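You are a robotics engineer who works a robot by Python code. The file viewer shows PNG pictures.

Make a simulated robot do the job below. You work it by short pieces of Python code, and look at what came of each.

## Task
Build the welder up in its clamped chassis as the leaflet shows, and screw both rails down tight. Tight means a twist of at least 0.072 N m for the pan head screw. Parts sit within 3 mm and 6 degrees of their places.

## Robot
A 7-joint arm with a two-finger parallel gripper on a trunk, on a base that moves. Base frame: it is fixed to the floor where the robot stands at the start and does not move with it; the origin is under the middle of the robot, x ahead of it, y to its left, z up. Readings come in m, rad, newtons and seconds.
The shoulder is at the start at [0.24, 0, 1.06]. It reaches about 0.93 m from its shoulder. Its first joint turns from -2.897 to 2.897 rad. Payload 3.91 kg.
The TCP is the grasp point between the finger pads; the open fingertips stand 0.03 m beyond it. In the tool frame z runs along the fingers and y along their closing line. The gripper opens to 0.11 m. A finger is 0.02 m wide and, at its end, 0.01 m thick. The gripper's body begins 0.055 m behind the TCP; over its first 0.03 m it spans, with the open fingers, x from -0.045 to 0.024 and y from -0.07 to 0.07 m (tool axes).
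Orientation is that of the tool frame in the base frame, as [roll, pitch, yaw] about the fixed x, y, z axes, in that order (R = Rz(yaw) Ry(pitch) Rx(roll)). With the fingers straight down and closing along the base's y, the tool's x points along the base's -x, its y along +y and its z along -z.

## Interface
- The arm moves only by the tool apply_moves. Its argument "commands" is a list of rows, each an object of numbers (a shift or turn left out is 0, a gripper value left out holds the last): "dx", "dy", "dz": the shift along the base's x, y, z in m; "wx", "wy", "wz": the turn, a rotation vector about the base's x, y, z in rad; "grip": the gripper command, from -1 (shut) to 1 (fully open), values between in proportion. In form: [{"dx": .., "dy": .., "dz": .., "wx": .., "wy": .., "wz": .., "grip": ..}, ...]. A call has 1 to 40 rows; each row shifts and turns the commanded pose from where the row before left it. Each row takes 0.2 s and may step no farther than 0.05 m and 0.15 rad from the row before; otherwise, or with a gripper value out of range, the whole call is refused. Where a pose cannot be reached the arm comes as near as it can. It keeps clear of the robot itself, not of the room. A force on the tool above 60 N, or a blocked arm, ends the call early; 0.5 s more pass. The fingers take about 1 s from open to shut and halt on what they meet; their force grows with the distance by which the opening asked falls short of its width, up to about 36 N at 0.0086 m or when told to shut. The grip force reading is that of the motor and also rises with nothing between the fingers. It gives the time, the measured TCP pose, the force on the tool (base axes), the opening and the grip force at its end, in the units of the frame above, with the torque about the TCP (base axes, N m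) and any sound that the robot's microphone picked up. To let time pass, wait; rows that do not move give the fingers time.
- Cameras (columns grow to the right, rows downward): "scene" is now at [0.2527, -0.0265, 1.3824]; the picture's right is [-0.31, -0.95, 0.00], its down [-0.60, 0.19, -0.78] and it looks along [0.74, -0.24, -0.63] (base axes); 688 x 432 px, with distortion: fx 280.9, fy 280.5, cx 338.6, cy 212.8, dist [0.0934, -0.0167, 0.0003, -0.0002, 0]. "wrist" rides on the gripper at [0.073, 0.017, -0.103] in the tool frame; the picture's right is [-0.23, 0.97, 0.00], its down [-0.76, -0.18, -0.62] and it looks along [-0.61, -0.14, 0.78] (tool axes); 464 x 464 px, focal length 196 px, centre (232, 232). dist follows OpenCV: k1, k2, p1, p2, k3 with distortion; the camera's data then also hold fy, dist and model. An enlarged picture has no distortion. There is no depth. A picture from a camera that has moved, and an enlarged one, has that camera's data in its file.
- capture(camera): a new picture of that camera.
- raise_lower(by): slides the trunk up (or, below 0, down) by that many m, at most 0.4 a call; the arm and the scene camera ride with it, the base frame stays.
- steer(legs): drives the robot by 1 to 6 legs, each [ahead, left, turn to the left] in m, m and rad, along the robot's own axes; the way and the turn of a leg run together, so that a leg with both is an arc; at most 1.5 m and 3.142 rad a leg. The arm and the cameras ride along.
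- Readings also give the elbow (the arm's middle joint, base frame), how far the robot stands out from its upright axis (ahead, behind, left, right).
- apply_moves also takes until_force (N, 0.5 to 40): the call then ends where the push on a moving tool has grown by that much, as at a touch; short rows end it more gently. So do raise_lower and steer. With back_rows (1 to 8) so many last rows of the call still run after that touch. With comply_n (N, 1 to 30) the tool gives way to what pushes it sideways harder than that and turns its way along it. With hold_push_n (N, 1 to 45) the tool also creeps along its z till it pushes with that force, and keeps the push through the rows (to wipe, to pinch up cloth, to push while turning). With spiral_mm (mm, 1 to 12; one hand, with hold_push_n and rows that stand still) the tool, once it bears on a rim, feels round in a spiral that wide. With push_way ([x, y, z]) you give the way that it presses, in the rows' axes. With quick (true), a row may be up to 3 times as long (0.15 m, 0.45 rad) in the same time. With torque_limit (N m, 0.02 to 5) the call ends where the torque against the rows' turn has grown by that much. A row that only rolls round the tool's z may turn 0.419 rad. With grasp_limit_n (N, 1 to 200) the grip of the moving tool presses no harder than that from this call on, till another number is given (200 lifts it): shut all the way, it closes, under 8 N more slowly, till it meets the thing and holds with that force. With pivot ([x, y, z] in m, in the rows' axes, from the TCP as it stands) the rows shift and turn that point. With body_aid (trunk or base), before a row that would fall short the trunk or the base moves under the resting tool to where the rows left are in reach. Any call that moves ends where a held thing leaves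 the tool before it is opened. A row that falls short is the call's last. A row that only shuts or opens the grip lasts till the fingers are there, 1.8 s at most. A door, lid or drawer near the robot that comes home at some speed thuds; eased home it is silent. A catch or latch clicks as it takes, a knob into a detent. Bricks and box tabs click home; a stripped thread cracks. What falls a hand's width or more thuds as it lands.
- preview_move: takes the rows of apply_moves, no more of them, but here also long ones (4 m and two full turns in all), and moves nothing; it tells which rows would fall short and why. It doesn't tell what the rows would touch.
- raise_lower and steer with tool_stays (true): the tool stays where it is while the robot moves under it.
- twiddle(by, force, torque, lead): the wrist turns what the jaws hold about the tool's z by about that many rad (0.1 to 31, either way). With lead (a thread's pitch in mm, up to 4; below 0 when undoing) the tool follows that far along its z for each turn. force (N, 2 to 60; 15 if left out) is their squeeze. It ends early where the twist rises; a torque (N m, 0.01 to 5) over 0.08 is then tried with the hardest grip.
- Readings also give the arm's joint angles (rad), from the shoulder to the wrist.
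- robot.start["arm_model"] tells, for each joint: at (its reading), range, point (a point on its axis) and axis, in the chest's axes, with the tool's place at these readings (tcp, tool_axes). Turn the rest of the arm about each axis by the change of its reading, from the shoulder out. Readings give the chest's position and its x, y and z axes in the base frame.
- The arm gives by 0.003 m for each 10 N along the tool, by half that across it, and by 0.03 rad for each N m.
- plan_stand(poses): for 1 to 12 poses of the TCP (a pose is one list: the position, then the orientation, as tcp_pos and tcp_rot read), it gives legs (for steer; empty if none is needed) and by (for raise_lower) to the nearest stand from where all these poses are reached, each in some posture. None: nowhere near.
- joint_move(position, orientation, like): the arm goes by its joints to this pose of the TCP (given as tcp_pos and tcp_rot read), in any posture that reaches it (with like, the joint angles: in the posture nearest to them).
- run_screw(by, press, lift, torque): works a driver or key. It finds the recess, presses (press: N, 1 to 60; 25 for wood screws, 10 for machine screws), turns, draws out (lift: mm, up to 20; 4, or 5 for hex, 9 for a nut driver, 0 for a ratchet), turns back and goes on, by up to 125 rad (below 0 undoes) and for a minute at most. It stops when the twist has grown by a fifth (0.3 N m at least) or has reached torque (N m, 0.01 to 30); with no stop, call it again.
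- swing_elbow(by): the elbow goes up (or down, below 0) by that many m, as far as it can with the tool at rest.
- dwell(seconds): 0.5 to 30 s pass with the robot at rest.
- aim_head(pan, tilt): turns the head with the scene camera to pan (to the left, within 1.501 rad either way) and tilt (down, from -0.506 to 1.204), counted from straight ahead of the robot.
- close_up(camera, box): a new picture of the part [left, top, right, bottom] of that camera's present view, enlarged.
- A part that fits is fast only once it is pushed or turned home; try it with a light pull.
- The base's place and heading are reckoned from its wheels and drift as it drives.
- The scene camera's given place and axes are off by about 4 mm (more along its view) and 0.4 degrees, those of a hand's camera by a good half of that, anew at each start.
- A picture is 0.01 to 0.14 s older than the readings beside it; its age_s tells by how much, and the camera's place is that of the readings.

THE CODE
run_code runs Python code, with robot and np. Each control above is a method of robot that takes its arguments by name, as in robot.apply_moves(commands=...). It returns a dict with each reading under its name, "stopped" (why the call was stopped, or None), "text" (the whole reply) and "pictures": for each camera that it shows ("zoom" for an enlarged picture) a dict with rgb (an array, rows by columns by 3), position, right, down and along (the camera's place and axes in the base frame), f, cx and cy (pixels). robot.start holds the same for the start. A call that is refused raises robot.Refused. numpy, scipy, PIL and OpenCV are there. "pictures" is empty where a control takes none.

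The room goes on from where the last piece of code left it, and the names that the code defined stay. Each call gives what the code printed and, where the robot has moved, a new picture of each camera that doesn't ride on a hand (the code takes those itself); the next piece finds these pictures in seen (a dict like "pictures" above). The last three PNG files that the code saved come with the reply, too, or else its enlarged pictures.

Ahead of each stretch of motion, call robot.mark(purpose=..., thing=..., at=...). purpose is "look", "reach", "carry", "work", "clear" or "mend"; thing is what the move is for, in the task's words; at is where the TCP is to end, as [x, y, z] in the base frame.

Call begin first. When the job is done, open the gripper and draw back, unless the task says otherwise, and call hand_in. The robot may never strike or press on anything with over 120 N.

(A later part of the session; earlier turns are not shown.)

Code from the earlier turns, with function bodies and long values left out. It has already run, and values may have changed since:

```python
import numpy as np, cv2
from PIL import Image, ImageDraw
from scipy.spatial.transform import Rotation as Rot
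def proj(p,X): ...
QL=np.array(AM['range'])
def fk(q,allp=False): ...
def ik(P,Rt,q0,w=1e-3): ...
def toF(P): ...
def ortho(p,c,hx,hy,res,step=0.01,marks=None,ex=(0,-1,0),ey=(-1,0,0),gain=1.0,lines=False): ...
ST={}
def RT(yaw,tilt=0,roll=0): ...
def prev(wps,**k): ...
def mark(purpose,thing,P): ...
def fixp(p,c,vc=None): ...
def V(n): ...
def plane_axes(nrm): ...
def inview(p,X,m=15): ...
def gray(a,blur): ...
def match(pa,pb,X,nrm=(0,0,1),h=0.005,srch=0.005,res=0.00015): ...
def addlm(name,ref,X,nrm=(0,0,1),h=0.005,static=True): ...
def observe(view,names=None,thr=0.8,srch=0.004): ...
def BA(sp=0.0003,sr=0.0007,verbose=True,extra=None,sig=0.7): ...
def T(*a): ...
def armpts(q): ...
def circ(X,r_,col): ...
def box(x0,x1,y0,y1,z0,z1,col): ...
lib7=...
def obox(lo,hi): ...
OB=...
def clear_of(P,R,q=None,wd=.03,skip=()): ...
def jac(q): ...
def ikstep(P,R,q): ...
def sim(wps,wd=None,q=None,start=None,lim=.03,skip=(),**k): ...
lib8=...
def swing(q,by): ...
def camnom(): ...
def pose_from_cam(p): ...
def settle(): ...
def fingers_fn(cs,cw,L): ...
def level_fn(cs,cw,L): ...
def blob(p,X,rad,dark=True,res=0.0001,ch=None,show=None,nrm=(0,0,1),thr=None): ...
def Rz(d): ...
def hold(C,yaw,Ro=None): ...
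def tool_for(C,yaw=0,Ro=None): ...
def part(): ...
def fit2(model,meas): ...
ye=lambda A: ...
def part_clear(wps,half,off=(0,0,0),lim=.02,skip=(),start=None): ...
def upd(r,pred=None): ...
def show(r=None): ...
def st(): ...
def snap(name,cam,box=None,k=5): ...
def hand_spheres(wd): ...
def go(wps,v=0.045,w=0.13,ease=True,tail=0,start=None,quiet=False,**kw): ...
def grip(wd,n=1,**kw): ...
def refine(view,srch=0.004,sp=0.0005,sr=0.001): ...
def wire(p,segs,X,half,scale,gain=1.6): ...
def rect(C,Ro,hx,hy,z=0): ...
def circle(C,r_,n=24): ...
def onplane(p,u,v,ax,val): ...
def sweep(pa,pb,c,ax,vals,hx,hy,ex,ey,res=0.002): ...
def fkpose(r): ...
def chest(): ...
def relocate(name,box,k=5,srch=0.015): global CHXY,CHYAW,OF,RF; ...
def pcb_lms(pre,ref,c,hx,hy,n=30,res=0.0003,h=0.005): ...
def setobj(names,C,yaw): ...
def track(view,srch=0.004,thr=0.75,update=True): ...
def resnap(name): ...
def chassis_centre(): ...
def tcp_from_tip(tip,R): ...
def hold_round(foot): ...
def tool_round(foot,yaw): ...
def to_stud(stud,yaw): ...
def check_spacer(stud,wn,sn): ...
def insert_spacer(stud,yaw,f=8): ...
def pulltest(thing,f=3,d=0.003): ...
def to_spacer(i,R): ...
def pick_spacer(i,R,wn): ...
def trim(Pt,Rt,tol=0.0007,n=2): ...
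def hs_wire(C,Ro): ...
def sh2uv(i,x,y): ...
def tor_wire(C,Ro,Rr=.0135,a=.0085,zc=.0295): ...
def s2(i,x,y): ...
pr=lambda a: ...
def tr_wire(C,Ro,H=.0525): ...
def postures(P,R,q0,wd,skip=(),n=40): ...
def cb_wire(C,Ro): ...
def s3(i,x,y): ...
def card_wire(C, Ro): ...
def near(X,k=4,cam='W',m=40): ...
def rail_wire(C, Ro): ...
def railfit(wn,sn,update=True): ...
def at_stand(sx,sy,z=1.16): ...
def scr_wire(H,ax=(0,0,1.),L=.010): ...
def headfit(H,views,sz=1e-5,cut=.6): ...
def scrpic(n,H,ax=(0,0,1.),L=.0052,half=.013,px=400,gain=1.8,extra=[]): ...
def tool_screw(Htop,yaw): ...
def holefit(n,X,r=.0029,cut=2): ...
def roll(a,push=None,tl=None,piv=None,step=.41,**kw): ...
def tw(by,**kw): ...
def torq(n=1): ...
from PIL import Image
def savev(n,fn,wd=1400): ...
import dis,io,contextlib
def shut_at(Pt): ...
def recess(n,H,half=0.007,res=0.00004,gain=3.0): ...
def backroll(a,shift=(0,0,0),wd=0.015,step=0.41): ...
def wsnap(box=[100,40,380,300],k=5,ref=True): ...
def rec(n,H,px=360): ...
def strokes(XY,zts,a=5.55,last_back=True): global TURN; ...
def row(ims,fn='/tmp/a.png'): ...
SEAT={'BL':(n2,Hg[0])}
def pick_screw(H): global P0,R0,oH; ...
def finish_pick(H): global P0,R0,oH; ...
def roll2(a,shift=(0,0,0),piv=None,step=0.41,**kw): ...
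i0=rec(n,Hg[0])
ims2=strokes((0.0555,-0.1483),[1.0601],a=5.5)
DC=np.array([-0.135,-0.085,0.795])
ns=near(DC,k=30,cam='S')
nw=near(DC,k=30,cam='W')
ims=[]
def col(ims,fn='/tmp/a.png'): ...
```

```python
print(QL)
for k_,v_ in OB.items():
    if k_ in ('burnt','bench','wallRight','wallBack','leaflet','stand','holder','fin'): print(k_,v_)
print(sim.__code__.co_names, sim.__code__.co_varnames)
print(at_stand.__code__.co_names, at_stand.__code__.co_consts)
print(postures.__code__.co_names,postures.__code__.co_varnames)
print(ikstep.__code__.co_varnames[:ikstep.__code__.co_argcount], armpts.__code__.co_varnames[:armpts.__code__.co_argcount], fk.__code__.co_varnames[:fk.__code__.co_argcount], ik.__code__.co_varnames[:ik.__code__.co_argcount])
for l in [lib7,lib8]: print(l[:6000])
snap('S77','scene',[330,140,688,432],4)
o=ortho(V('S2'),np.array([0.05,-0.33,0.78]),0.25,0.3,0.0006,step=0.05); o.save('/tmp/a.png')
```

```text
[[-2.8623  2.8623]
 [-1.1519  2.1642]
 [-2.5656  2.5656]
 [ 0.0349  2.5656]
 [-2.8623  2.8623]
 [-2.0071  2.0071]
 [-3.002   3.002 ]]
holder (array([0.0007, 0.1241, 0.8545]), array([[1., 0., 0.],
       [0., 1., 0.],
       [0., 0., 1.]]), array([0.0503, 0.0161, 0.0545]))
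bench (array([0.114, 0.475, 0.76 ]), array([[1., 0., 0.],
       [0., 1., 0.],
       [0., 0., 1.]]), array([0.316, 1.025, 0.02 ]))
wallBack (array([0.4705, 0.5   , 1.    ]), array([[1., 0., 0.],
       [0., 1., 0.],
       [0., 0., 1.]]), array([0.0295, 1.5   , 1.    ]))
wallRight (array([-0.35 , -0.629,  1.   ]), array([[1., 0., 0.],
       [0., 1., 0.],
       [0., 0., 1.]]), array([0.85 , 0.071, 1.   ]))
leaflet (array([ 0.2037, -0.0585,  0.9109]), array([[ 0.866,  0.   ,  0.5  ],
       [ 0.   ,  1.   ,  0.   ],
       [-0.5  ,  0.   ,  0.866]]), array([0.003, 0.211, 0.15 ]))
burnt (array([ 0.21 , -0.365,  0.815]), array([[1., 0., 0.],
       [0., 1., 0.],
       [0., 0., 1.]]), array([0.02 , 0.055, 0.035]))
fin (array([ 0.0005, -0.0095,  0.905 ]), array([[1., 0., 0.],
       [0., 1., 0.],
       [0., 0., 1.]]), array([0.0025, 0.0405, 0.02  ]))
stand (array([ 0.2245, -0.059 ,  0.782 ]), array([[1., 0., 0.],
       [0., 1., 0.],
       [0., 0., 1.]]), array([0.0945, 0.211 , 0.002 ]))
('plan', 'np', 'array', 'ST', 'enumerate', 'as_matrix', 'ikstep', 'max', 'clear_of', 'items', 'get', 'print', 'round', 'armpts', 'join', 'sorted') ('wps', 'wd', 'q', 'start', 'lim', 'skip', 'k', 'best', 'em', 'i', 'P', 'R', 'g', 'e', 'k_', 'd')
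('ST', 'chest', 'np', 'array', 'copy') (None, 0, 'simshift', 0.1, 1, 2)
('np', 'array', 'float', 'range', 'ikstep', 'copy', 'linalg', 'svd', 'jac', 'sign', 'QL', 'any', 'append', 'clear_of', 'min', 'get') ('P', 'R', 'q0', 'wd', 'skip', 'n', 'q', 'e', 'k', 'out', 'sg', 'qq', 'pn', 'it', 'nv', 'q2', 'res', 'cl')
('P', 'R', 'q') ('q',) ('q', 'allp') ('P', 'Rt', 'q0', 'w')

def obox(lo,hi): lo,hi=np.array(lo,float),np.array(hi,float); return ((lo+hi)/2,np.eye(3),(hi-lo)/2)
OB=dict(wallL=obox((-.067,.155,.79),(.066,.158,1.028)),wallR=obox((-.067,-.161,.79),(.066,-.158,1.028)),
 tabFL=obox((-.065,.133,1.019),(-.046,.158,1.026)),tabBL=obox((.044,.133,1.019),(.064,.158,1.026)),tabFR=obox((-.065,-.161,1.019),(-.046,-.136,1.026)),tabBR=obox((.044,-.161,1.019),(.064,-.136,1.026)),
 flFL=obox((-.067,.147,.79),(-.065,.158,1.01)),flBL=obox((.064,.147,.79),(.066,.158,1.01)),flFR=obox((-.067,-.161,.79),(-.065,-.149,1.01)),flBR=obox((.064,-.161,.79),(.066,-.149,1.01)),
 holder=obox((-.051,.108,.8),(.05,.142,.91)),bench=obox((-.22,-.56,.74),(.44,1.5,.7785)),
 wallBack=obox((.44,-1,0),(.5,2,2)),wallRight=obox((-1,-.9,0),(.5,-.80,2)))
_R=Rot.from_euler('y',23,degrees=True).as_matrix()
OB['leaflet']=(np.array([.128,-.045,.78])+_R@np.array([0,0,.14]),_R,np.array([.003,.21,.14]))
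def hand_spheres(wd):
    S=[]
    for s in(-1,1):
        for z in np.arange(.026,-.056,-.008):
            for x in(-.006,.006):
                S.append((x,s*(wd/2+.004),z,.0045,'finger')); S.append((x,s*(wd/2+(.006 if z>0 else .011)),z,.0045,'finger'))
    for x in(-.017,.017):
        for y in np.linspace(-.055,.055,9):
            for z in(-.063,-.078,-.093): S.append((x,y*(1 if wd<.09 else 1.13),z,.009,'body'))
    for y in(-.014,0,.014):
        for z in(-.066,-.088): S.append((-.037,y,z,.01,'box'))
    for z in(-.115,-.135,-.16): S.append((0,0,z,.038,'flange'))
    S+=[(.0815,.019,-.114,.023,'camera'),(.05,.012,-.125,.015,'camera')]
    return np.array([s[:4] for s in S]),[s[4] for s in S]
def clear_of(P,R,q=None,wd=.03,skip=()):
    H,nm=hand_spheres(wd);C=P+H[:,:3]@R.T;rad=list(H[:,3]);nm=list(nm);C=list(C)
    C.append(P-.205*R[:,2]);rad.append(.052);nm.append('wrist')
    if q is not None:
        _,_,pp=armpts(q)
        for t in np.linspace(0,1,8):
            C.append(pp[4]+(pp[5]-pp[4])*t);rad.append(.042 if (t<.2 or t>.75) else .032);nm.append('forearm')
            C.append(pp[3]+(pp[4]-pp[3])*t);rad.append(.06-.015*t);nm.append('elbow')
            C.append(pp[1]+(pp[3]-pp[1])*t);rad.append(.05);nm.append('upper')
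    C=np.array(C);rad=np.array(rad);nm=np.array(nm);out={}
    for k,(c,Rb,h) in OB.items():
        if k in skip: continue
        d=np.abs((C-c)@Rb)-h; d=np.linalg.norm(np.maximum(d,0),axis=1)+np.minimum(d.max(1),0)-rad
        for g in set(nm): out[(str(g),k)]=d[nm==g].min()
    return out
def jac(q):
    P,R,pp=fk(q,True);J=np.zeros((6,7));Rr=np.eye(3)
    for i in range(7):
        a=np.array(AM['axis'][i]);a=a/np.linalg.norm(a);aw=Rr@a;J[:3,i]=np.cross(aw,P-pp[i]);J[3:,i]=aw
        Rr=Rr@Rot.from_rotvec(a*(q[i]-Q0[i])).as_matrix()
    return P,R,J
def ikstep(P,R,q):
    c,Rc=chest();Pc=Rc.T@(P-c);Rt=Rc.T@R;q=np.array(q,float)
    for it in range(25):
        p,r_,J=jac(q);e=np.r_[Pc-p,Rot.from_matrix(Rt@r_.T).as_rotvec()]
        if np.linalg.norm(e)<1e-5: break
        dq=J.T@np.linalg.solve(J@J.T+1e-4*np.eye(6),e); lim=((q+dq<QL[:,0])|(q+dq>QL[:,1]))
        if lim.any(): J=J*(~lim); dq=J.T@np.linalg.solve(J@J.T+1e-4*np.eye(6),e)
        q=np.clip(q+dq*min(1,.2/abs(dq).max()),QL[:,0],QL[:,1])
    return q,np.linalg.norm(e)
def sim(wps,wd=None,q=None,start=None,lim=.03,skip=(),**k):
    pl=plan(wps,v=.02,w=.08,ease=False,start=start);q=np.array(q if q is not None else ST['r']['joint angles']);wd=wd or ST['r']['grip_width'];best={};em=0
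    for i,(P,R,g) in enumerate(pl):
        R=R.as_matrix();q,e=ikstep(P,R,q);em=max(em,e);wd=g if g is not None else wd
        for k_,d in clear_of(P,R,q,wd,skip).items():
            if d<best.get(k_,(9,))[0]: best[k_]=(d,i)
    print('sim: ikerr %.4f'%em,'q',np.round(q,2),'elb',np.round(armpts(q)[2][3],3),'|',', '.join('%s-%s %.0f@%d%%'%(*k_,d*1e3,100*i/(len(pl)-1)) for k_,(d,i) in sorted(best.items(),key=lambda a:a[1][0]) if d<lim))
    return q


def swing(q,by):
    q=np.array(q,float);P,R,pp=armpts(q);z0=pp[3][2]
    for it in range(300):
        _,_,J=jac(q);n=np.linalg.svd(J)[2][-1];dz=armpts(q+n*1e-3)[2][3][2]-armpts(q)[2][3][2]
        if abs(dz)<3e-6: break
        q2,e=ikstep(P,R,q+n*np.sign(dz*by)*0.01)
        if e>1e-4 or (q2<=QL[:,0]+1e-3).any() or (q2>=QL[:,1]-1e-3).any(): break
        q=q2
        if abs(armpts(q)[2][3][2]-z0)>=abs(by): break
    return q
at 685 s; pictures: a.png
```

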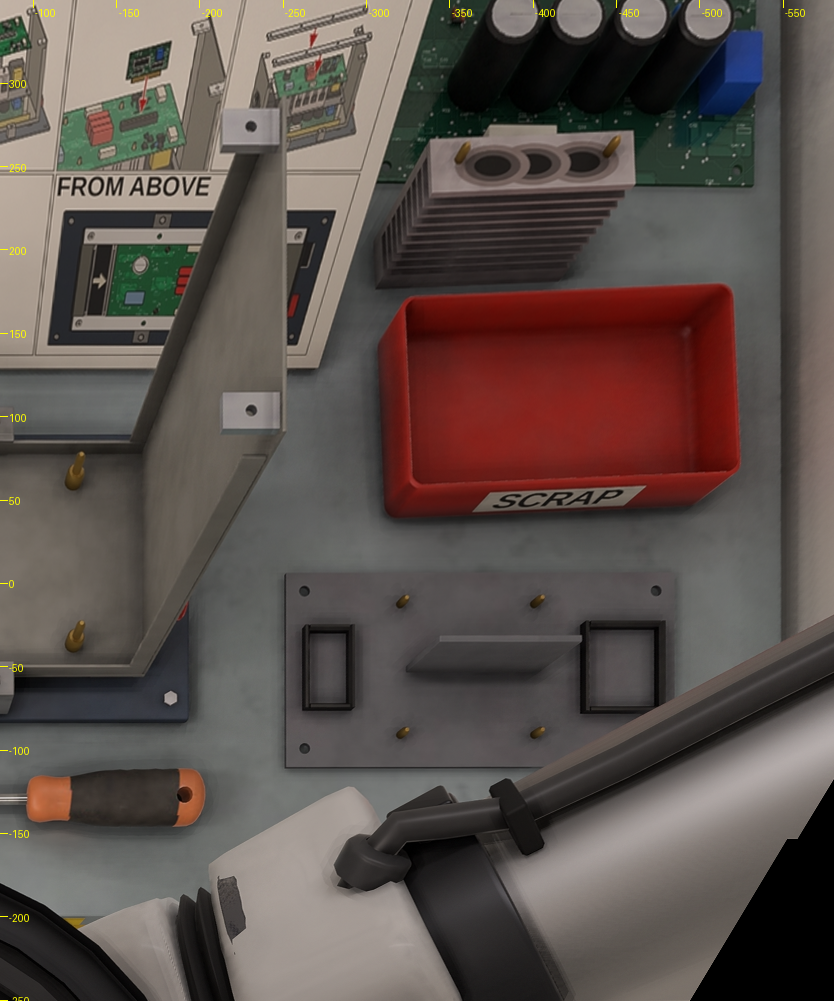

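```python
OB['plate']=obox((-.086,-.195,.78),(.086,.19,.792)); OB['tray']=obox((.04,-.50,.78),(.17,-.305,.825)); OB['term']=obox((-.045,-.195,.80),(.045,-.16,.90))
OB['clampF']=obox((-.09,-.07,.78),(-.06,.07,.81))
TIP=np.array([-0.1317,0.0079,0.7853]); DD=np.array([0.009,0.9975,-0.070]); DD/=np.linalg.norm(DD)
print('handle end',TIP-0.208*DD)
def drv_grasp(tilt,s=0.180,up=0.002):
    R=RT(-90.5,tilt); P=TIP-s*DD+up*R[:,0]
    return P,R
def drv_pose(tip,yaw,ot,dt):
    # tool pose with the driver vertical; ot tip in tool, dt axis in tool
    a=np.degrees(np.arctan2(dt[0],dt[2]))
    R=RT(yaw,-a)
    v=R@dt; rv=np.cross(v,[0,0,-1.0]); R=Rot.from_rotvec(rv).as_matrix()@R
    return np.array(tip)-R@ot,R
Pg,Rg=drv_grasp(60); ot=(TIP-Pg)@Rg; dt=DD@Rg; print(Pg,ot,dt,np.degrees(np.arctan2(dt[0],dt[2])))
print(drv_pose([0,0,1.03],0,ot,dt))
qn=np.array(ST['r']['joint angles'])
for sx,sy in [(-0.37,0.15),(-0.37,0.08),(-0.37,0.0),(-0.37,-0.05),(-0.45,0.08),(-0.45,0.0),(-0.45,-0.08),(-0.52,0.0),(-0.52,-0.1)]:
    at_stand(sx,sy)
    res=postures(Pg,Rg,[2.0,1.5,-1.5,1.8,-1.2,1.9,0.0],0.05)
    print((sx,sy), type(res), len(res) if res is not None else None)
    if res:
        for x in res[::max(1,len(res)//5)]: print('   ',x)
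ST['simshift']=0
```

```text
handle end [-0.1336 -0.1996  0.7999]
[-0.1333 -0.1707  0.7996] [0.0769 0.0001 0.1618] [0.4382 0.0003 0.8989] 25.98598697570831
(array([-0.0018, -0.    ,  1.2091]), array([[-0.8989,  0.    ,  0.4382],
       [-0.0001,  1.    , -0.0003],
       [-0.4382, -0.0003, -0.8989]]))
(-0.37, 0.15) <class 'list'> 16
    (np.float64(0.070132131133337), ('wrist', 'bench'), array([ 1.8933,  0.9526, -1.5073,  1.3342, -1.2379,  1.9757, -1.9335]))
    (np.float64(0.070132131133337), ('wrist', 'bench'), array([ 1.8861,  1.1153, -1.7111,  1.3342, -1.0534,  1.8273, -2.0045]))
    (np.float64(0.070132131133337), ('wrist', 'bench'), array([ 1.8445,  1.2753, -1.9057,  1.3342, -0.8618,  1.6926, -2.1008]))
    (np.float64(0.070132131133337), ('wrist', 'bench'), array([ 1.7752,  1.4228, -2.0972,  1.3343, -0.6627,  1.5804, -2.2183]))
    (np.float64(0.070132131133337), ('wrist', 'bench'), array([ 1.6829,  1.551 , -2.2904,  1.3343, -0.4574,  1.4965, -2.3519]))
    (np.float64(0.070132131133337), ('wrist', 'bench'), array([ 1.5717,  1.6552, -2.4881,  1.3343, -0.2488,  1.4437, -2.4956]))
(-0.37, 0.08) <class 'list'> 19
    (np.float64(0.070132131133337), ('wrist', 'bench'), array([ 2.024 ,  0.8735, -1.6028,  1.5951, -1.2589,  1.9037, -1.7829]))
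    (np.float64(0.070132131133337), ('wrist', 'bench'), array([ 2.0101,  0.9991, -1.7178,  1.5951, -1.1483,  1.786 , -1.8298]))
    (np.float64(0.070132131133337), ('wrist', 'bench'), array([ 1.9618,  1.1837, -1.8812,  1.5951, -0.9749,  1.6204, -1.9229]))
    (np.float64(0.070132131133337), ('wrist', 'bench'), array([ 1.8878,  1.3556, -2.0413,  1.5952, -0.7902,  1.4767, -2.0408]))
    (np.float64(0.070132131133337), ('wrist', 'bench'), array([ 1.7934,  1.5079, -2.2032,  1.5952, -0.5941,  1.3625, -2.1799]))
    (np.float64(0.070132131133337), ('wrist', 'bench'), array([ 1.6818,  1.6365, -2.3701,  1.5952, -0.3892,  1.2819, -2.3347]))
    (np.float64(0.070132131133337), ('wrist', 'bench'), array([ 1.5553,  1.7392, -2.5437,  1.5952, -0.1801,  1.2363, -2.4982]))
(-0.37, 0.0) <class 'list'> 21
    (np.float64(0.070132131133337), ('wrist', 'bench'), array([ 2.1501,  0.8039, -1.747 ,  1.834 , -1.3063,  1.8143, -1.6444]))
    (np.float64(0.070132131133337), ('wrist', 'bench'), array([ 2.0616,  1.0755, -1.9112,  1.8341, -1.1009,  1.5521, -1.7455]))
    (np.float64(0.070132131133337), ('wrist', 'bench'), array([ 1.9425,  1.323 , -2.0769,  1.8341, -0.8715,  1.3255, -1.8961]))
    (np.float64(0.070132131133337), ('wrist', 'bench'), array([ 1.8002,  1.5325, -2.2511,  1.8342, -0.6127,  1.1544, -2.0925]))
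    (np.float64(0.070132131133337), ('wrist', 'bench'), array([ 1.64  ,  1.6975, -2.4352,  1.8342, -0.3316,  1.0494, -2.3218]))
    (np.float64(0.070132131133337), ('wrist', 'bench'), array([ 2.1778,  0.6643, -1.6595,  1.834 , -1.4047,  1.9519, -1.6128]))
(-0.37, -0.05) <class 'list'> 23
    (np.float64(0.070132131133337), ('wrist', 'bench'), array([ 2.2149,  0.7743, -1.8542,  1.9591, -1.3476,  1.7488, -1.5694]))
    (np.float64(0.070132131133337), ('wrist', 'bench'), array([ 2.185 ,  0.8449, -1.8832,  1.9591, -1.3006,  1.6772, -1.5876]))
    (np.float64(0.070132131133337), ('wrist', 'bench'), array([ 2.0573,  1.1157, -2.0082,  1.9592, -1.1007,  1.406 , -1.6925]))
    (np.float64(0.070132131133337), ('wrist', 'bench'), array([ 1.9158,  1.3573, -2.148 ,  1.9592, -0.87  ,  1.1756, -1.8507]))
    (np.float64(0.070132131133337), ('wrist', 'bench'), array([ 1.7629,  1.5566, -2.2997,  1.9593, -0.6038,  1.0066, -2.0596]))
    (np.float64(0.070132131133337), ('wrist', 'bench'), array([ 1.6018,  1.7105, -2.4599,  1.9593, -0.3126,  0.9076, -2.3036]))
(-0.45, 0.08) <class 'list'> 20
    (np.float64(0.070132131133337), ('wrist', 'bench'), array([ 1.7582,  0.8979, -1.4988,  1.4209, -1.2317,  1.8337, -1.7722]))
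    (np.float64(0.070132131133337), ('wrist', 'bench'), array([ 1.7433,  1.1232, -1.7551,  1.4209, -0.984 ,  1.6315, -1.8742]))
    (np.float64(0.070132131133337), ('wrist', 'bench'), array([ 1.6722,  1.3376, -1.994 ,  1.421 , -0.7176,  1.4624, -2.0221]))
    (np.float64(0.070132131133337), ('wrist', 'bench'), array([ 1.5603,  1.5223, -2.2302,  1.421 , -0.4351,  1.3447, -2.2051]))
    (np.float64(0.070132131133337), ('wrist', 'bench'), array([ 1.4164,  1.6679, -2.4728,  1.421 , -0.1446,  1.286 , -2.4076]))
(-0.45, 0.0) <class 'list'> 23
    (np.float64(0.070132131133337), ('wrist', 'bench'), array([ 1.8528,  0.814 , -1.6055,  1.6656, -1.2809,  1.7358, -1.6203]))
    (np.float64(0.070132131133337), ('wrist', 'bench'), array([ 1.8181,  0.5703, -1.3546,  1.6656, -1.4917,  1.9764, -1.5736]))
    (np.float64(0.070132131133337), ('wrist', 'bench'), array([ 1.8088,  1.0682, -1.8147,  1.6656, -1.0504,  1.4997, -1.7213]))
    (np.float64(0.070132131133337), ('wrist', 'bench'), array([ 1.7189,  1.3037, -2.0094,  1.6657, -0.7956,  1.3002, -1.8739]))
    (np.float64(0.070132131133337), ('wrist', 'bench'), array([ 1.5984,  1.5046, -2.2029,  1.6657, -0.5159,  1.1574, -2.0701]))
    (np.float64(0.070132131133337), ('wrist', 'bench'), array([ 1.4545,  1.6653, -2.402 ,  1.6657, -0.2206,  1.0795, -2.2937]))
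(-0.45, -0.08) <class 'list'> 26
    (np.float64(0.070132131133337), ('wrist', 'bench'), array([ 1.9142,  0.7463, -1.7332,  1.855 , -1.3524,  1.6306, -1.4889]))
    (np.float64(0.070132131133337), ('wrist', 'bench'), array([ 1.8027,  1.0814, -1.927 ,  1.8551, -1.077 ,  1.3056, -1.6097]))
    (np.float64(0.06886281132758387), ('elbow', 'wallRight'), array([ 1.6544,  1.3703, -2.1192,  1.8552, -0.7524,  1.0506, -1.8208]))
    (np.float64(0.06303404230373483), ('elbow', 'wallRight'), array([ 1.4862,  1.5934, -2.3148,  1.8552, -0.381 ,  0.8997, -2.1049]))
    (np.float64(0.070132131133337), ('wrist', 'bench'), array([ 1.3002,  1.7576, -2.5208,  1.8552,  0.009 ,  0.8536, -2.4214]))
    (np.float64(0.06446164919392197), ('forearm', 'bench'), array([ 1.9416,  0.4038, -1.4962,  1.855 , -1.6052,  1.972 , -1.4567]))
(-0.52, 0.0) <class 'list'> 25
    (np.float64(0.070132131133337), ('wrist', 'bench'), array([ 1.5942,  0.854 , -1.4877,  1.4743, -1.2479,  1.682 , -1.6364]))
    (np.float64(0.070132131133337), ('wrist', 'bench'), array([ 1.4909,  0.6021, -1.1198,  1.4743, -1.5263,  1.9387, -1.5875]))
    (np.float64(0.070132131133337), ('wrist', 'bench'), array([ 1.5831,  1.0823, -1.7347,  1.4744, -0.9954,  1.4761, -1.7354]))
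    (np.float64(0.070132131133337), ('wrist', 'bench'), array([ 1.4944,  1.3487, -2.0141,  1.4745, -0.6467,  1.2712, -1.9289]))
    (np.float64(0.070132131133337), ('wrist', 'bench'), array([ 1.3516,  1.5663, -2.2863,  1.4745, -0.2707,  1.1556, -2.1772]))
(-0.52, -0.1) <class 'list'> 30
    (np.float64(0.070132131133337), ('wrist', 'bench'), array([ 1.631 ,  0.7622, -1.5988,  1.7072, -1.3339,  1.5449, -1.4641]))
    (np.float64(0.06688923807517384), ('forearm', 'bench'), array([ 1.5244,  0.4178, -1.2001,  1.7072, -1.6382,  1.8928, -1.4343]))
    (np.float64(0.070132131133337), ('wrist', 'bench'), array([ 1.5892,  1.0167, -1.7978,  1.7073, -1.0952,  1.3042, -1.5543]))
    (np.float64(0.058318861037185366), ('elbow', 'wallRight'), array([ 1.4536,  1.3529, -2.0633,  1.7074, -0.6792,  1.0247, -1.8001]))
    (np.float64(0.0636447692338944), ('elbow', 'wallRight'), array([ 1.2742,  1.6045, -2.3184,  1.7074, -0.2098,  0.8906, -2.1406]))
at 685 s; pictures: none, as the robot has not moved
```

```python
HEADS={'FL':np.array([-0.05468,0.14555,1.0318]),'BL':np.array([0.0555,0.1454,1.0318]),'FR':np.array([-0.0545,-0.1485,1.0318]),'BR':np.array([0.0555,-0.1484,1.0318])}
def marg(q): return min(np.min(q-QL[:,0]),np.min(QL[:,1]-q))
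for sx,sy in [(-0.37,0.08),(-0.37,0.0),(-0.45,0.04)]:
    at_stand(sx,sy); print('stand',sx,sy)
    for k_,H in HEADS.items():
        line=[]
        for yaw in range(-120,121,30):
            P,R=drv_pose(H-[0,0,0.003],yaw,ot,dt)
            res=postures(P,R,[1.2,1.7,-1.2,1.9,-1.2,1.6,-1.5-np.radians(yaw)],0.033,n=25)
            if res:
                b=max(res,key=lambda x:marg(x[2])); line.append('%d:%.2f'%(yaw,marg(b[2])))
            else: line.append('%d:--'%yaw)
        print('  ',k_,' '.join(line))
ST['simshift']=0
```

```text
stand -0.37 0.08
   FL -120:-- -90:0.00 -60:0.03 -30:0.13 0:0.17 30:0.18 60:0.21 90:-- 120:--
   BL -120:-- -90:0.00 -60:0.07 -30:0.16 0:0.30 30:0.38 60:0.02 90:-- 120:--
   FR -120:0.01 -90:0.11 -60:0.21 -30:0.33 0:0.30 30:-- 60:-- 90:-- 120:--
   BR -120:0.01 -90:0.09 -60:0.20 -30:0.34 0:0.32 30:-- 60:-- 90:-- 120:--
stand -0.37 0.0
   FL -120:0.00 -90:-- -60:0.01 -30:0.09 0:0.20 30:0.22 60:0.28 90:-- 120:--
   BL -120:-- -90:-- -60:0.03 -30:0.12 0:0.25 30:0.35 60:0.15 90:-- 120:--
   FR -120:0.01 -90:0.07 -60:0.14 -30:0.23 0:0.26 30:0.10 60:-- 90:-- 120:--
   BR -120:0.00 -90:0.05 -60:0.14 -30:0.27 0:0.40 30:0.00 60:-- 90:-- 120:--
stand -0.45 0.04
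   FL -120:-- -90:-- -60:0.03 -30:0.14 0:0.25 30:0.39 60:0.15 90:-- 120:--
   BL -120:-- -90:0.00 -60:0.07 -30:0.18 0:0.28 30:0.40 60:-- 90:-- 120:--
   FR -120:0.00 -90:0.06 -60:0.18 -30:0.32 0:0.40 30:-- 60:-- 90:-- 120:--
   BR -120:0.02 -90:0.07 -60:0.20 -30:0.32 0:0.36 30:-- 60:-- 90:-- 120:--
at 685 s; pictures: none, as the robot has not moved
```

```python
def drv_grasp(tilt=60,s=0.1865,up=0.009):
    R=RT(-90.5,tilt); P=TIP-s*DD+np.array([0,0,up])
    return P,R
Pg,Rg=drv_grasp(); ot=(TIP-Pg)@Rg; dt=DD@Rg; print(Pg,ot,dt)
P0=ST['P'].copy()
Ps=np.array([-0.10,-0.20,1.115]); Rs=RT(165)
w1=[(P0+[0,0,0.025],RT(23),0.03),(np.array([0.02,-0.17,1.11]),RT(75),0.045),(Ps,Rs,0.06)]
q=sim(w1,wd=0.016)
for t in np.linspace(0,1,9)[1:]:
    at_stand(-0.37-0.08*t,0.37-0.32*t); q,e=ikstep(Ps,Rs,q)
    cl=clear_of(Ps,Rs,q,0.06); k_=min(cl,key=cl.get); print(np.round(q,2),np.round(armpts(q)[2][3],3),k_,round(cl[k_],3))
Ph=Pg-0.05*Rg[:,2]
w2=[(np.array([-0.135,-0.26,1.04]),RT(205,12),0.06),(np.array([-0.14,-0.27,0.92]),RT(250,42),0.06),(Ph+[0,-0.012,0.012],Rg,0.06),(Ph,Rg,0.06)]
q2=sim(w2,wd=0.06,q=q,start=(Ps,Rs),lim=0.05)
q3=sim([(Pg,Rg,0.05)],wd=0.06,q=q2,start=(Ph,Rg),lim=0.04)
ST['simshift']=0
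```

```text
[-0.1334 -0.1781  0.8074] [0.0739 0.0001 0.1721] [0.4382 0.0003 0.8989]
sim: ikerr 0.0000 q [ 1.71  1.81 -1.47  1.1  -1.4   1.76 -0.3 ] elb [-0.379  0.018  1.245] | finger-wallR 1@0%, finger-railB 2@0%, finger-tabBR 4@0%, finger-flBR 18@0%
[ 1.75  1.81 -1.45  1.27 -1.38  1.75 -0.18] [-0.405 -0.019  1.248] ('finger', 'wallR') 0.059
[ 1.78  1.81 -1.43  1.42 -1.35  1.74 -0.06] [-0.425 -0.057  1.25 ] ('finger', 'wallR') 0.059
[ 1.8   1.82 -1.41  1.54 -1.33  1.73  0.06] [-0.44  -0.096  1.253] ('finger', 'wallR') 0.059
[ 1.8   1.82 -1.39  1.65 -1.3   1.72  0.17] [-0.45  -0.135  1.256] ('finger', 'wallR') 0.059
[ 1.79  1.83 -1.38  1.75 -1.27  1.71  0.28] [-0.456 -0.174  1.26 ] ('finger', 'wallR') 0.059
[ 1.76  1.85 -1.36  1.83 -1.25  1.69  0.39] [-0.457 -0.214  1.265] ('finger', 'wallR') 0.059
[ 1.73  1.86 -1.35  1.9  -1.22  1.67  0.5 ] [-0.454 -0.253  1.271] ('finger', 'wallR') 0.059
[ 1.68  1.88 -1.34  1.96 -1.2   1.65  0.61] [-0.447 -0.291  1.277] ('finger', 'wallR') 0.059
sim: ikerr 0.0000 q [ 1.75  1.02 -1.54  1.41 -1.1   1.81 -1.78] elb [-0.466 -0.258  0.974] | finger-plate 22@100%, finger-bench 30@100%, finger-wallR 43@100%, finger-flFR 43@100%, box-bench 43@100%, finger-term 48@100%
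sim: ikerr 0.0000 q [ 1.79  0.96 -1.61  1.51 -1.15  1.74 -1.74] elb [-0.476 -0.244  0.952] | finger-bench 5@100%, finger-plate 10@100%, box-bench 18@100%, finger-flFR 30@100%, finger-wallR 30@100%, body-bench 36@100%, body-term 36@100%
at 685 s; pictures: none, as the robot has not moved
```

```python
mark('clear','screw 4',P0+[0,0,0.025])
grip(0.016); ST['cmd']=None
n2=wsnap(); Hg=headfit(np.array([0.0555,-0.1484,1.0318]),[n2]); print(Hg); SEAT['BR']=(n2,Hg[0])
mark('reach','screwdriver',Pg)
w1=[(P0+[0,0,0.025],RT(23),0.02),(np.array([0.02,-0.17,1.11]),RT(75),0.04),(Ps,Rs,0.052)]
go(w1)
rec(n2,Hg[0],600).save('/tmp/a.png')
print(ST['r']['robot x, y, heading'], chest())
```

```text
t=686.4 P [  55.4 -148.7 1059.9] ypr [23.26  0.06  0.1 ] F [-0.5 -0.5  0. ] T [-0.05 -0.01  0.02] w 16.6 ff 0.0 elb [-0.252  0.036  1.231] q [ 1.35  1.78 -1.65  0.89 -1.36  1.64  2.3 ]
     tcp (-1.3 -1.0 0.3) cam (0.3 0.8 0.1) fk (0.4 -0.6 0.5) pred (-0.2 0.1 -0.1) chest z 1.1578
   > mean force: [-0.16, 0.22, 0.36]
(array([ 0.0554, -0.1484,  1.0318]), np.float64(0.0370821292596958), 25)
t=691.3 P [ -99.7 -200.5 1114.5] ypr [164.93   0.11  -0.03] F [0.8 1.  0. ] T [ 0.01 -0.04 -0.04] w 52.7 ff 0.0 elb [-0.379  0.019  1.245] q [ 1.7   1.81 -1.48  1.09 -1.4   1.76 -0.31]
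     tcp (0.9 -1.1 -0.6) cam (-1.0 0.4 0.4) fk (0.6 -1.0 0.3) pred (-0.3 0.5 0.5) chest z 1.1578
[0.351, 0.0852, -0.287] (array([-0.4711,  0.3681,  1.1578]), array([[ 0.9999, -0.0128,  0.    ],
       [ 0.0128,  0.9999,  0.    ],
       [ 0.    ,  0.    ,  1.    ]]))
at 691 s; pictures: scene, a.png
```

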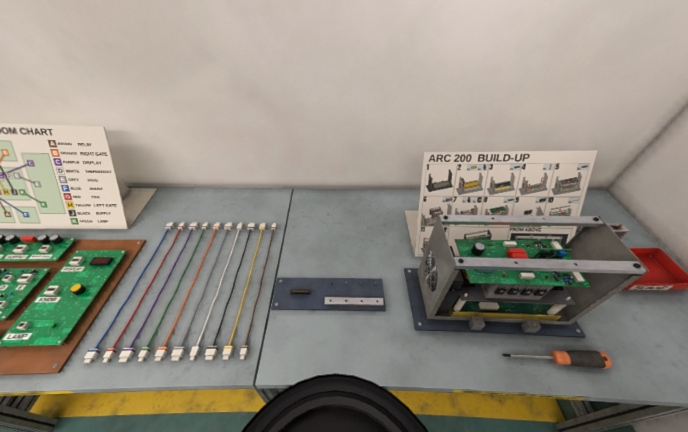

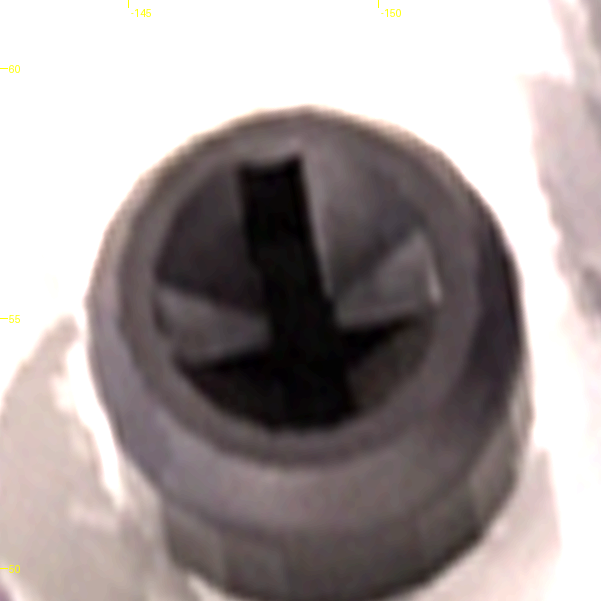

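```python
mark('reach','screwdriver',Pg)
r=robot.steer(legs=[[-0.085,-0.32,0]],tool_stays=True); ST['r']=r; print(r['stopped'], r['text'][:300])
relocate('S78',[200,120,560,380])
print(ST['P'],chest(),ST['r']['joint angles'],toF(ST['r']['elbow']))
savev('S78','/tmp/a.png',1500)
```

```text
None time: 698.5
tcp_pos: [0.6822, -0.5974, 1.1155]
tcp_rot: [3.138, -0.005, -0.554]
contact_force: [-0.3, 0.1, -0.7]
wrist_torque: [0.03, -0.02, 0.04]
grip_width: 0.0527
finger_force: 0.0
joint angles: [1.667, 1.888, -1.344, 1.957, -1.194, 1.651, 0.616]
elbow: [0.3243, -0.5872, 1.2764]
trunk travel left
relocate 51 shift [-2.36 -4.36 -0.06] yaw -0.048 med res 0.05
relocate 49 shift [ 0.   -0.02 -0.06] yaw 0.001 med res 0.05
chest [-0.5502  0.0491] [-0.5501  0.0485  1.1583] yaw 1.09
t=698.5 P [ -96.  -194.7 1114.7] ypr [165.28   0.2   -0.22] F [-0.3  0.  -0.7] T [ 0.03 -0.01  0.04] w 52.7 ff 0.0 elb [-0.441 -0.291  1.276] q [ 1.67  1.89 -1.34  1.96 -1.19  1.65  0.62]
     tcp (0.6 -1.2 0.8) cam (-0.7 0.0 -0.8) fk (0.4 -0.3 0.5) pred - chest z 1.1583
[-0.096  -0.1947  1.1147] (array([-0.5502,  0.0491,  1.1583]), array([[ 0.9998, -0.019 ,  0.    ],
       [ 0.019 ,  0.9998,  0.    ],
       [ 0.    ,  0.    ,  1.    ]])) [1.667, 1.888, -1.344, 1.957, -1.194, 1.651, 0.616] [-0.4406 -0.291   1.2764]
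at 698 s; pictures: scene, a.png
```

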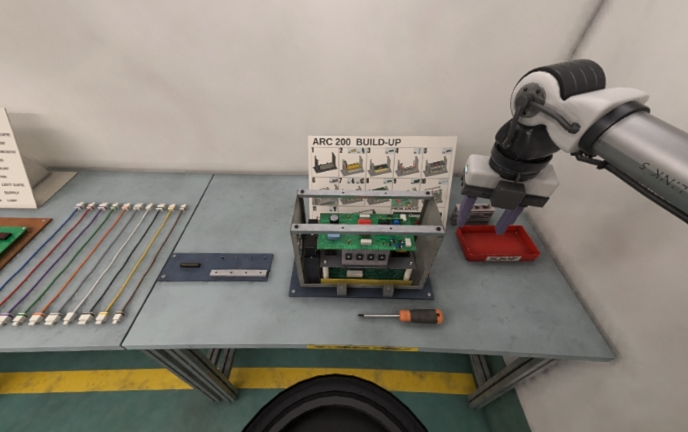

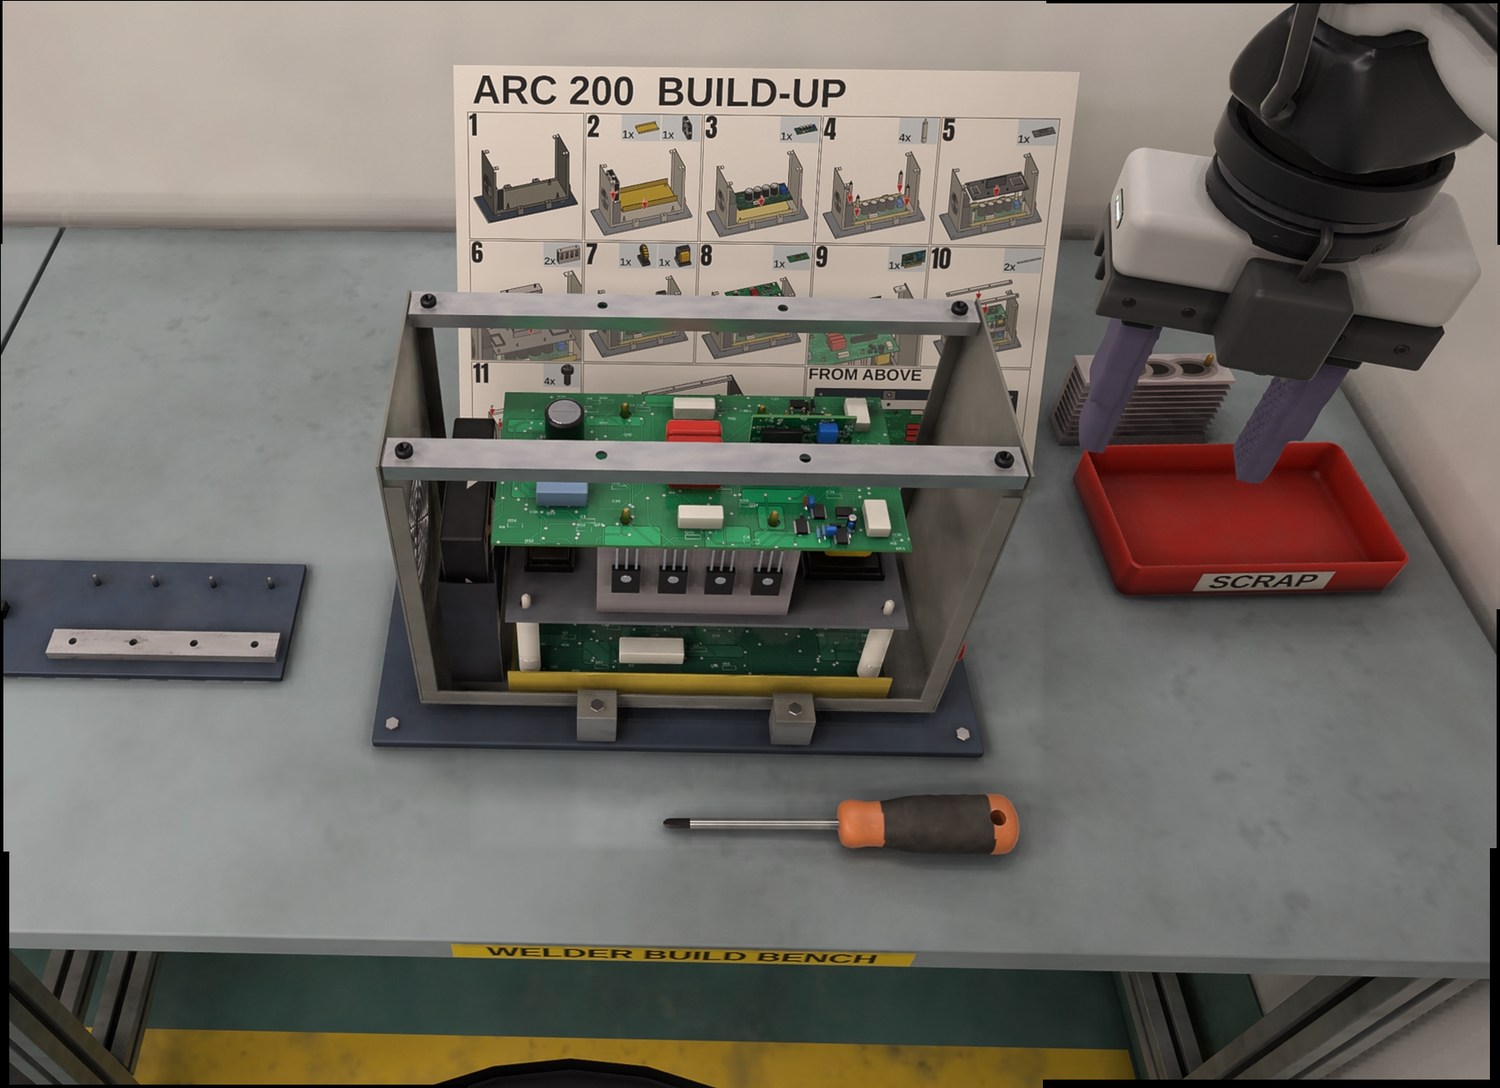

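```python
w2=[(np.array([-0.135,-0.26,1.04]),RT(205,12),0.052),(np.array([-0.138,-0.27,0.92]),RT(250,42),0.052),(Ph+[0,-0.014,0.012],Rg,0.052),(Ph,Rg,0.052)]
q2=sim(w2,lim=0.05); prev(w2)
b=io.StringIO()
with contextlib.redirect_stdout(b): prev(w2)
if 'every row is in reach' in b.getvalue():
    go(w2,tail=2)
    n=wsnap([60,0,420,300],4); print(n,ST['P'])
    savev(n,'/tmp/a.png',1400)
```

```text
sim: ikerr 0.0000 q [ 1.76  1.03 -1.54  1.42 -1.1   1.81 -1.78] elb [-0.467 -0.259  0.973] | finger-plate 24@100%, finger-bench 30@100%, box-bench 43@100%, finger-flFR 46@100%, finger-wallR 46@100%
19 rows: every row is in reach
t=702.7 P [-133.9 -221.   833.1] ypr [-90.82  59.99   0.29] F [0.6 1.4 0.1] T [0.01 0.   0.02] w 52.7 ff 0.1 elb [-0.469 -0.269  0.986] q [ 1.76  1.07 -1.59  1.42 -1.05  1.77 -1.79]
     tcp (0.3 0.1 1.2) cam (-1.8 0.3 0.2) fk (0.3 -0.7 0.2) pred (0.1 -0.5 -0.8) chest z 1.1589
   > mean force: [-0.25, 0.22, -0.33]
W135 [-0.1337 -0.221   0.8332]
at 703 s; pictures: scene, a.png
```

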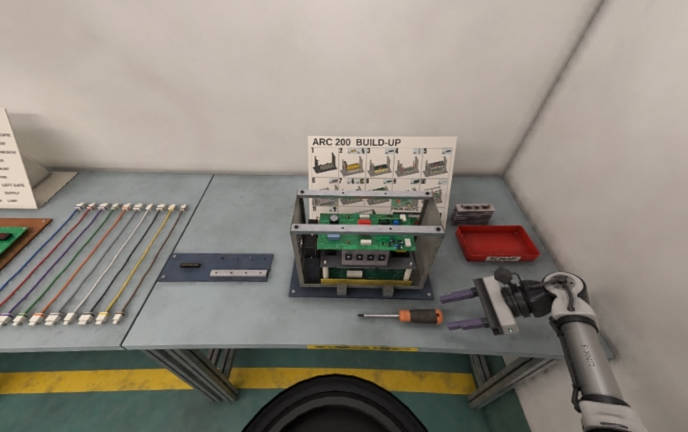

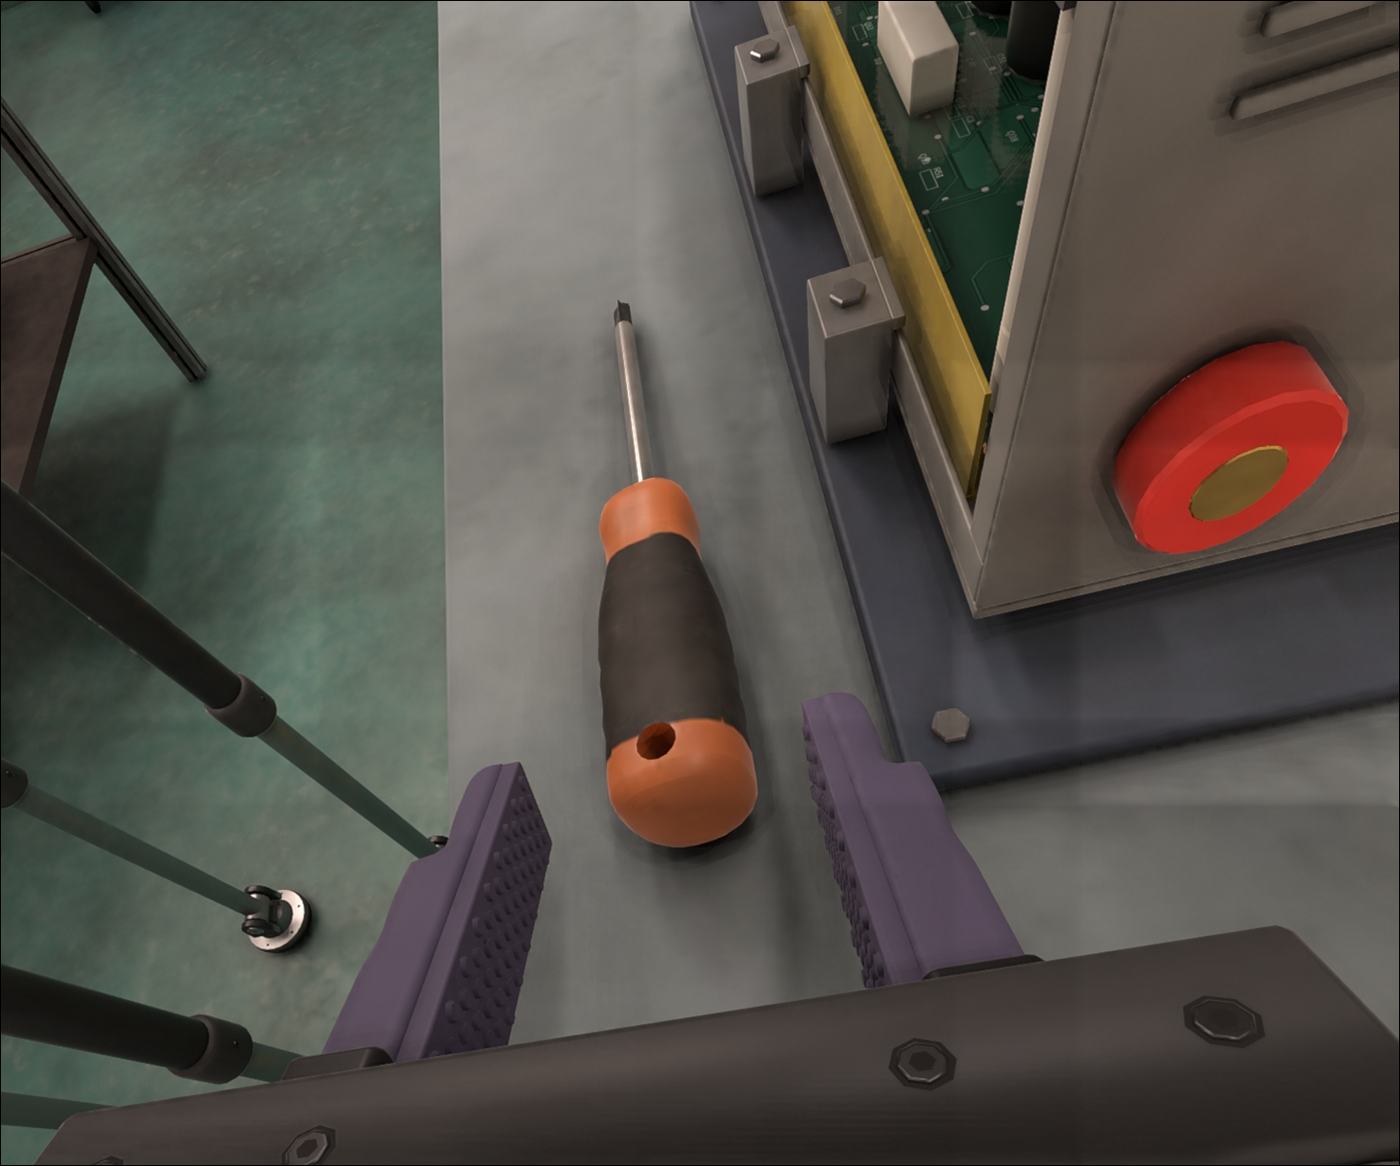

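```python
PROF=[(0.004,0.003),(0.0153,0.003),(0.06,0.003),(0.102,0.003),(0.109,0.0133),(0.128,0.0128),(0.16,0.0163),(0.191,0.0165),(0.208,0.003)]
def drv_draw(n,tip,d,up,half=None,centre=None,scale=2,gain=1.3,blade=None):
    p=V(n); d=np.array(d)/np.linalg.norm(d); u=up-d*(up@d); u/=np.linalg.norm(u); w_=np.cross(d,u)
    img=np.clip(np.asarray(p['rgb']).astype(float)*gain,0,255).astype(np.uint8)
    c=np.ravel(proj(p,centre if centre is not None else tip-0.1*d))[:2]; half=half or 350
    x0,y0=int(c[0]-half),int(c[1]-half)
    im=Image.fromarray(img).crop((x0,y0,x0+2*half,y0+2*half)).resize((int(2*half*scale),int(2*half*scale)),Image.LANCZOS); dr=ImageDraw.Draw(im)
    f=lambda X:tuple((np.ravel(proj(p,X))[:2]-[x0,y0]+0.5)*scale)
    for s,r_ in PROF:
        dr.line([f(tip-s*d+r_*(np.cos(t)*u+np.sin(t)*w_)) for t in np.linspace(0,2*np.pi,33)],fill=(0,255,255))
    x,y=f(tip); dr.line([(x-5,y),(x+5,y)],fill=(0,255,0)); dr.line([(x,y-5),(x,y+5)],fill=(0,255,0))
    hc=tip-0.1905*d+0.0150*u
    dr.line([f(hc+0.0043*(np.cos(t)*d+np.sin(t)*w_)) for t in np.linspace(0,2*np.pi,25)],fill=(255,255,0))
    return im
UP=np.array([-np.sin(np.radians(12.3)),0,np.cos(np.radians(12.3))])
snap('S79','scene',[330,270,520,350],6)
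row([drv_draw('W135',TIP,DD,UP,half=330,scale=1.5,centre=TIP-0.14*DD),drv_draw('S79',TIP,DD,UP,half=330,scale=1.5)])
```

```text
at 703 s; pictures: a.png
```

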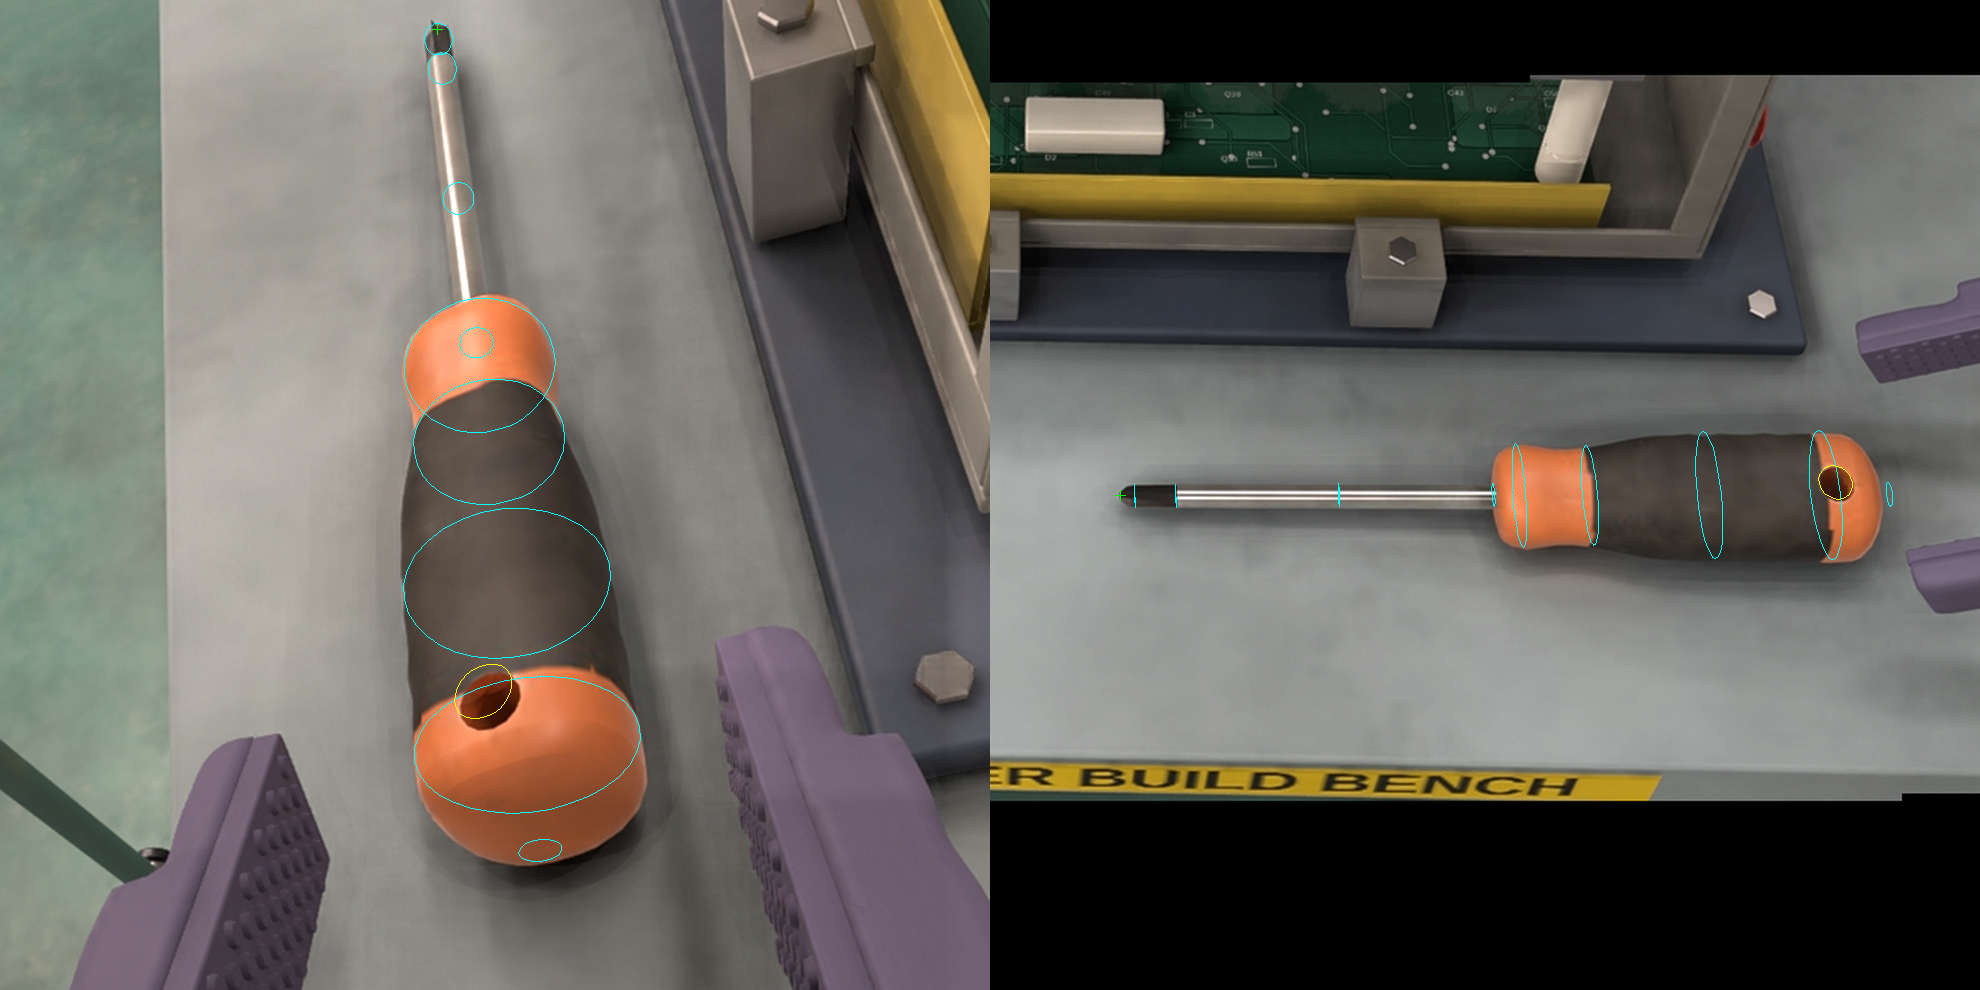

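```python
r=go([(Pg+[0,-0.012,0.008],Rg,0.05),(Pg,Rg,0.048)],v=0.015,tail=1,until_force=6)
if not r['stopped']:
    grip(0); ST['cmd']=None
n=wsnap([60,0,420,300],4); snap('S80','scene',[330,270,520,350],6)
row([drv_draw(n,TIP,DD,UP,half=380,scale=1.3,centre=TIP-0.14*DD),drv_draw('S80',TIP,DD,UP,half=330,scale=1.5)])
PG_=ST['P'].copy(); RG_=ST['R'].copy(); print(n,PG_)
```

```text
t=705.2 P [-133.6 -179.1  805.9] ypr [-90.45  60.02   0.04] F [ 0.1 -0.1  0.1] T [-0.   -0.02  0.05] w 48.1 ff 0.0 elb [-0.479 -0.251  0.964] q [ 1.79  1.01 -1.65  1.51 -1.1   1.7  -1.76]
     tcp (-0.5 -0.6 0.0) cam (0.3 0.5 -0.1) fk (0.2 -1.2 0.4) pred (0.2 0.9 1.5) chest z 1.1589
t=706.4 P [-133.7 -179.2  805.9] ypr [-90.44  60.02   0.03] F [-1.  -0.3  1. ] T [ 0.   -0.01  0.  ] w 32.4 ff 35.9 elb [-0.479 -0.251  0.964] q [ 1.79  1.01 -1.65  1.51 -1.1   1.7  -1.76]
     tcp (-0.2 -0.4 0.0) cam (0.5 0.8 -0.1) fk (0.2 -1.0 0.4) pred (0.1 0.2 0.0) chest z 1.1589
   > mean force: [0.0, -0.01, -0.1]
W136 [-0.1335 -0.1794  0.8057]
at 706 s; pictures: scene, a.png
```

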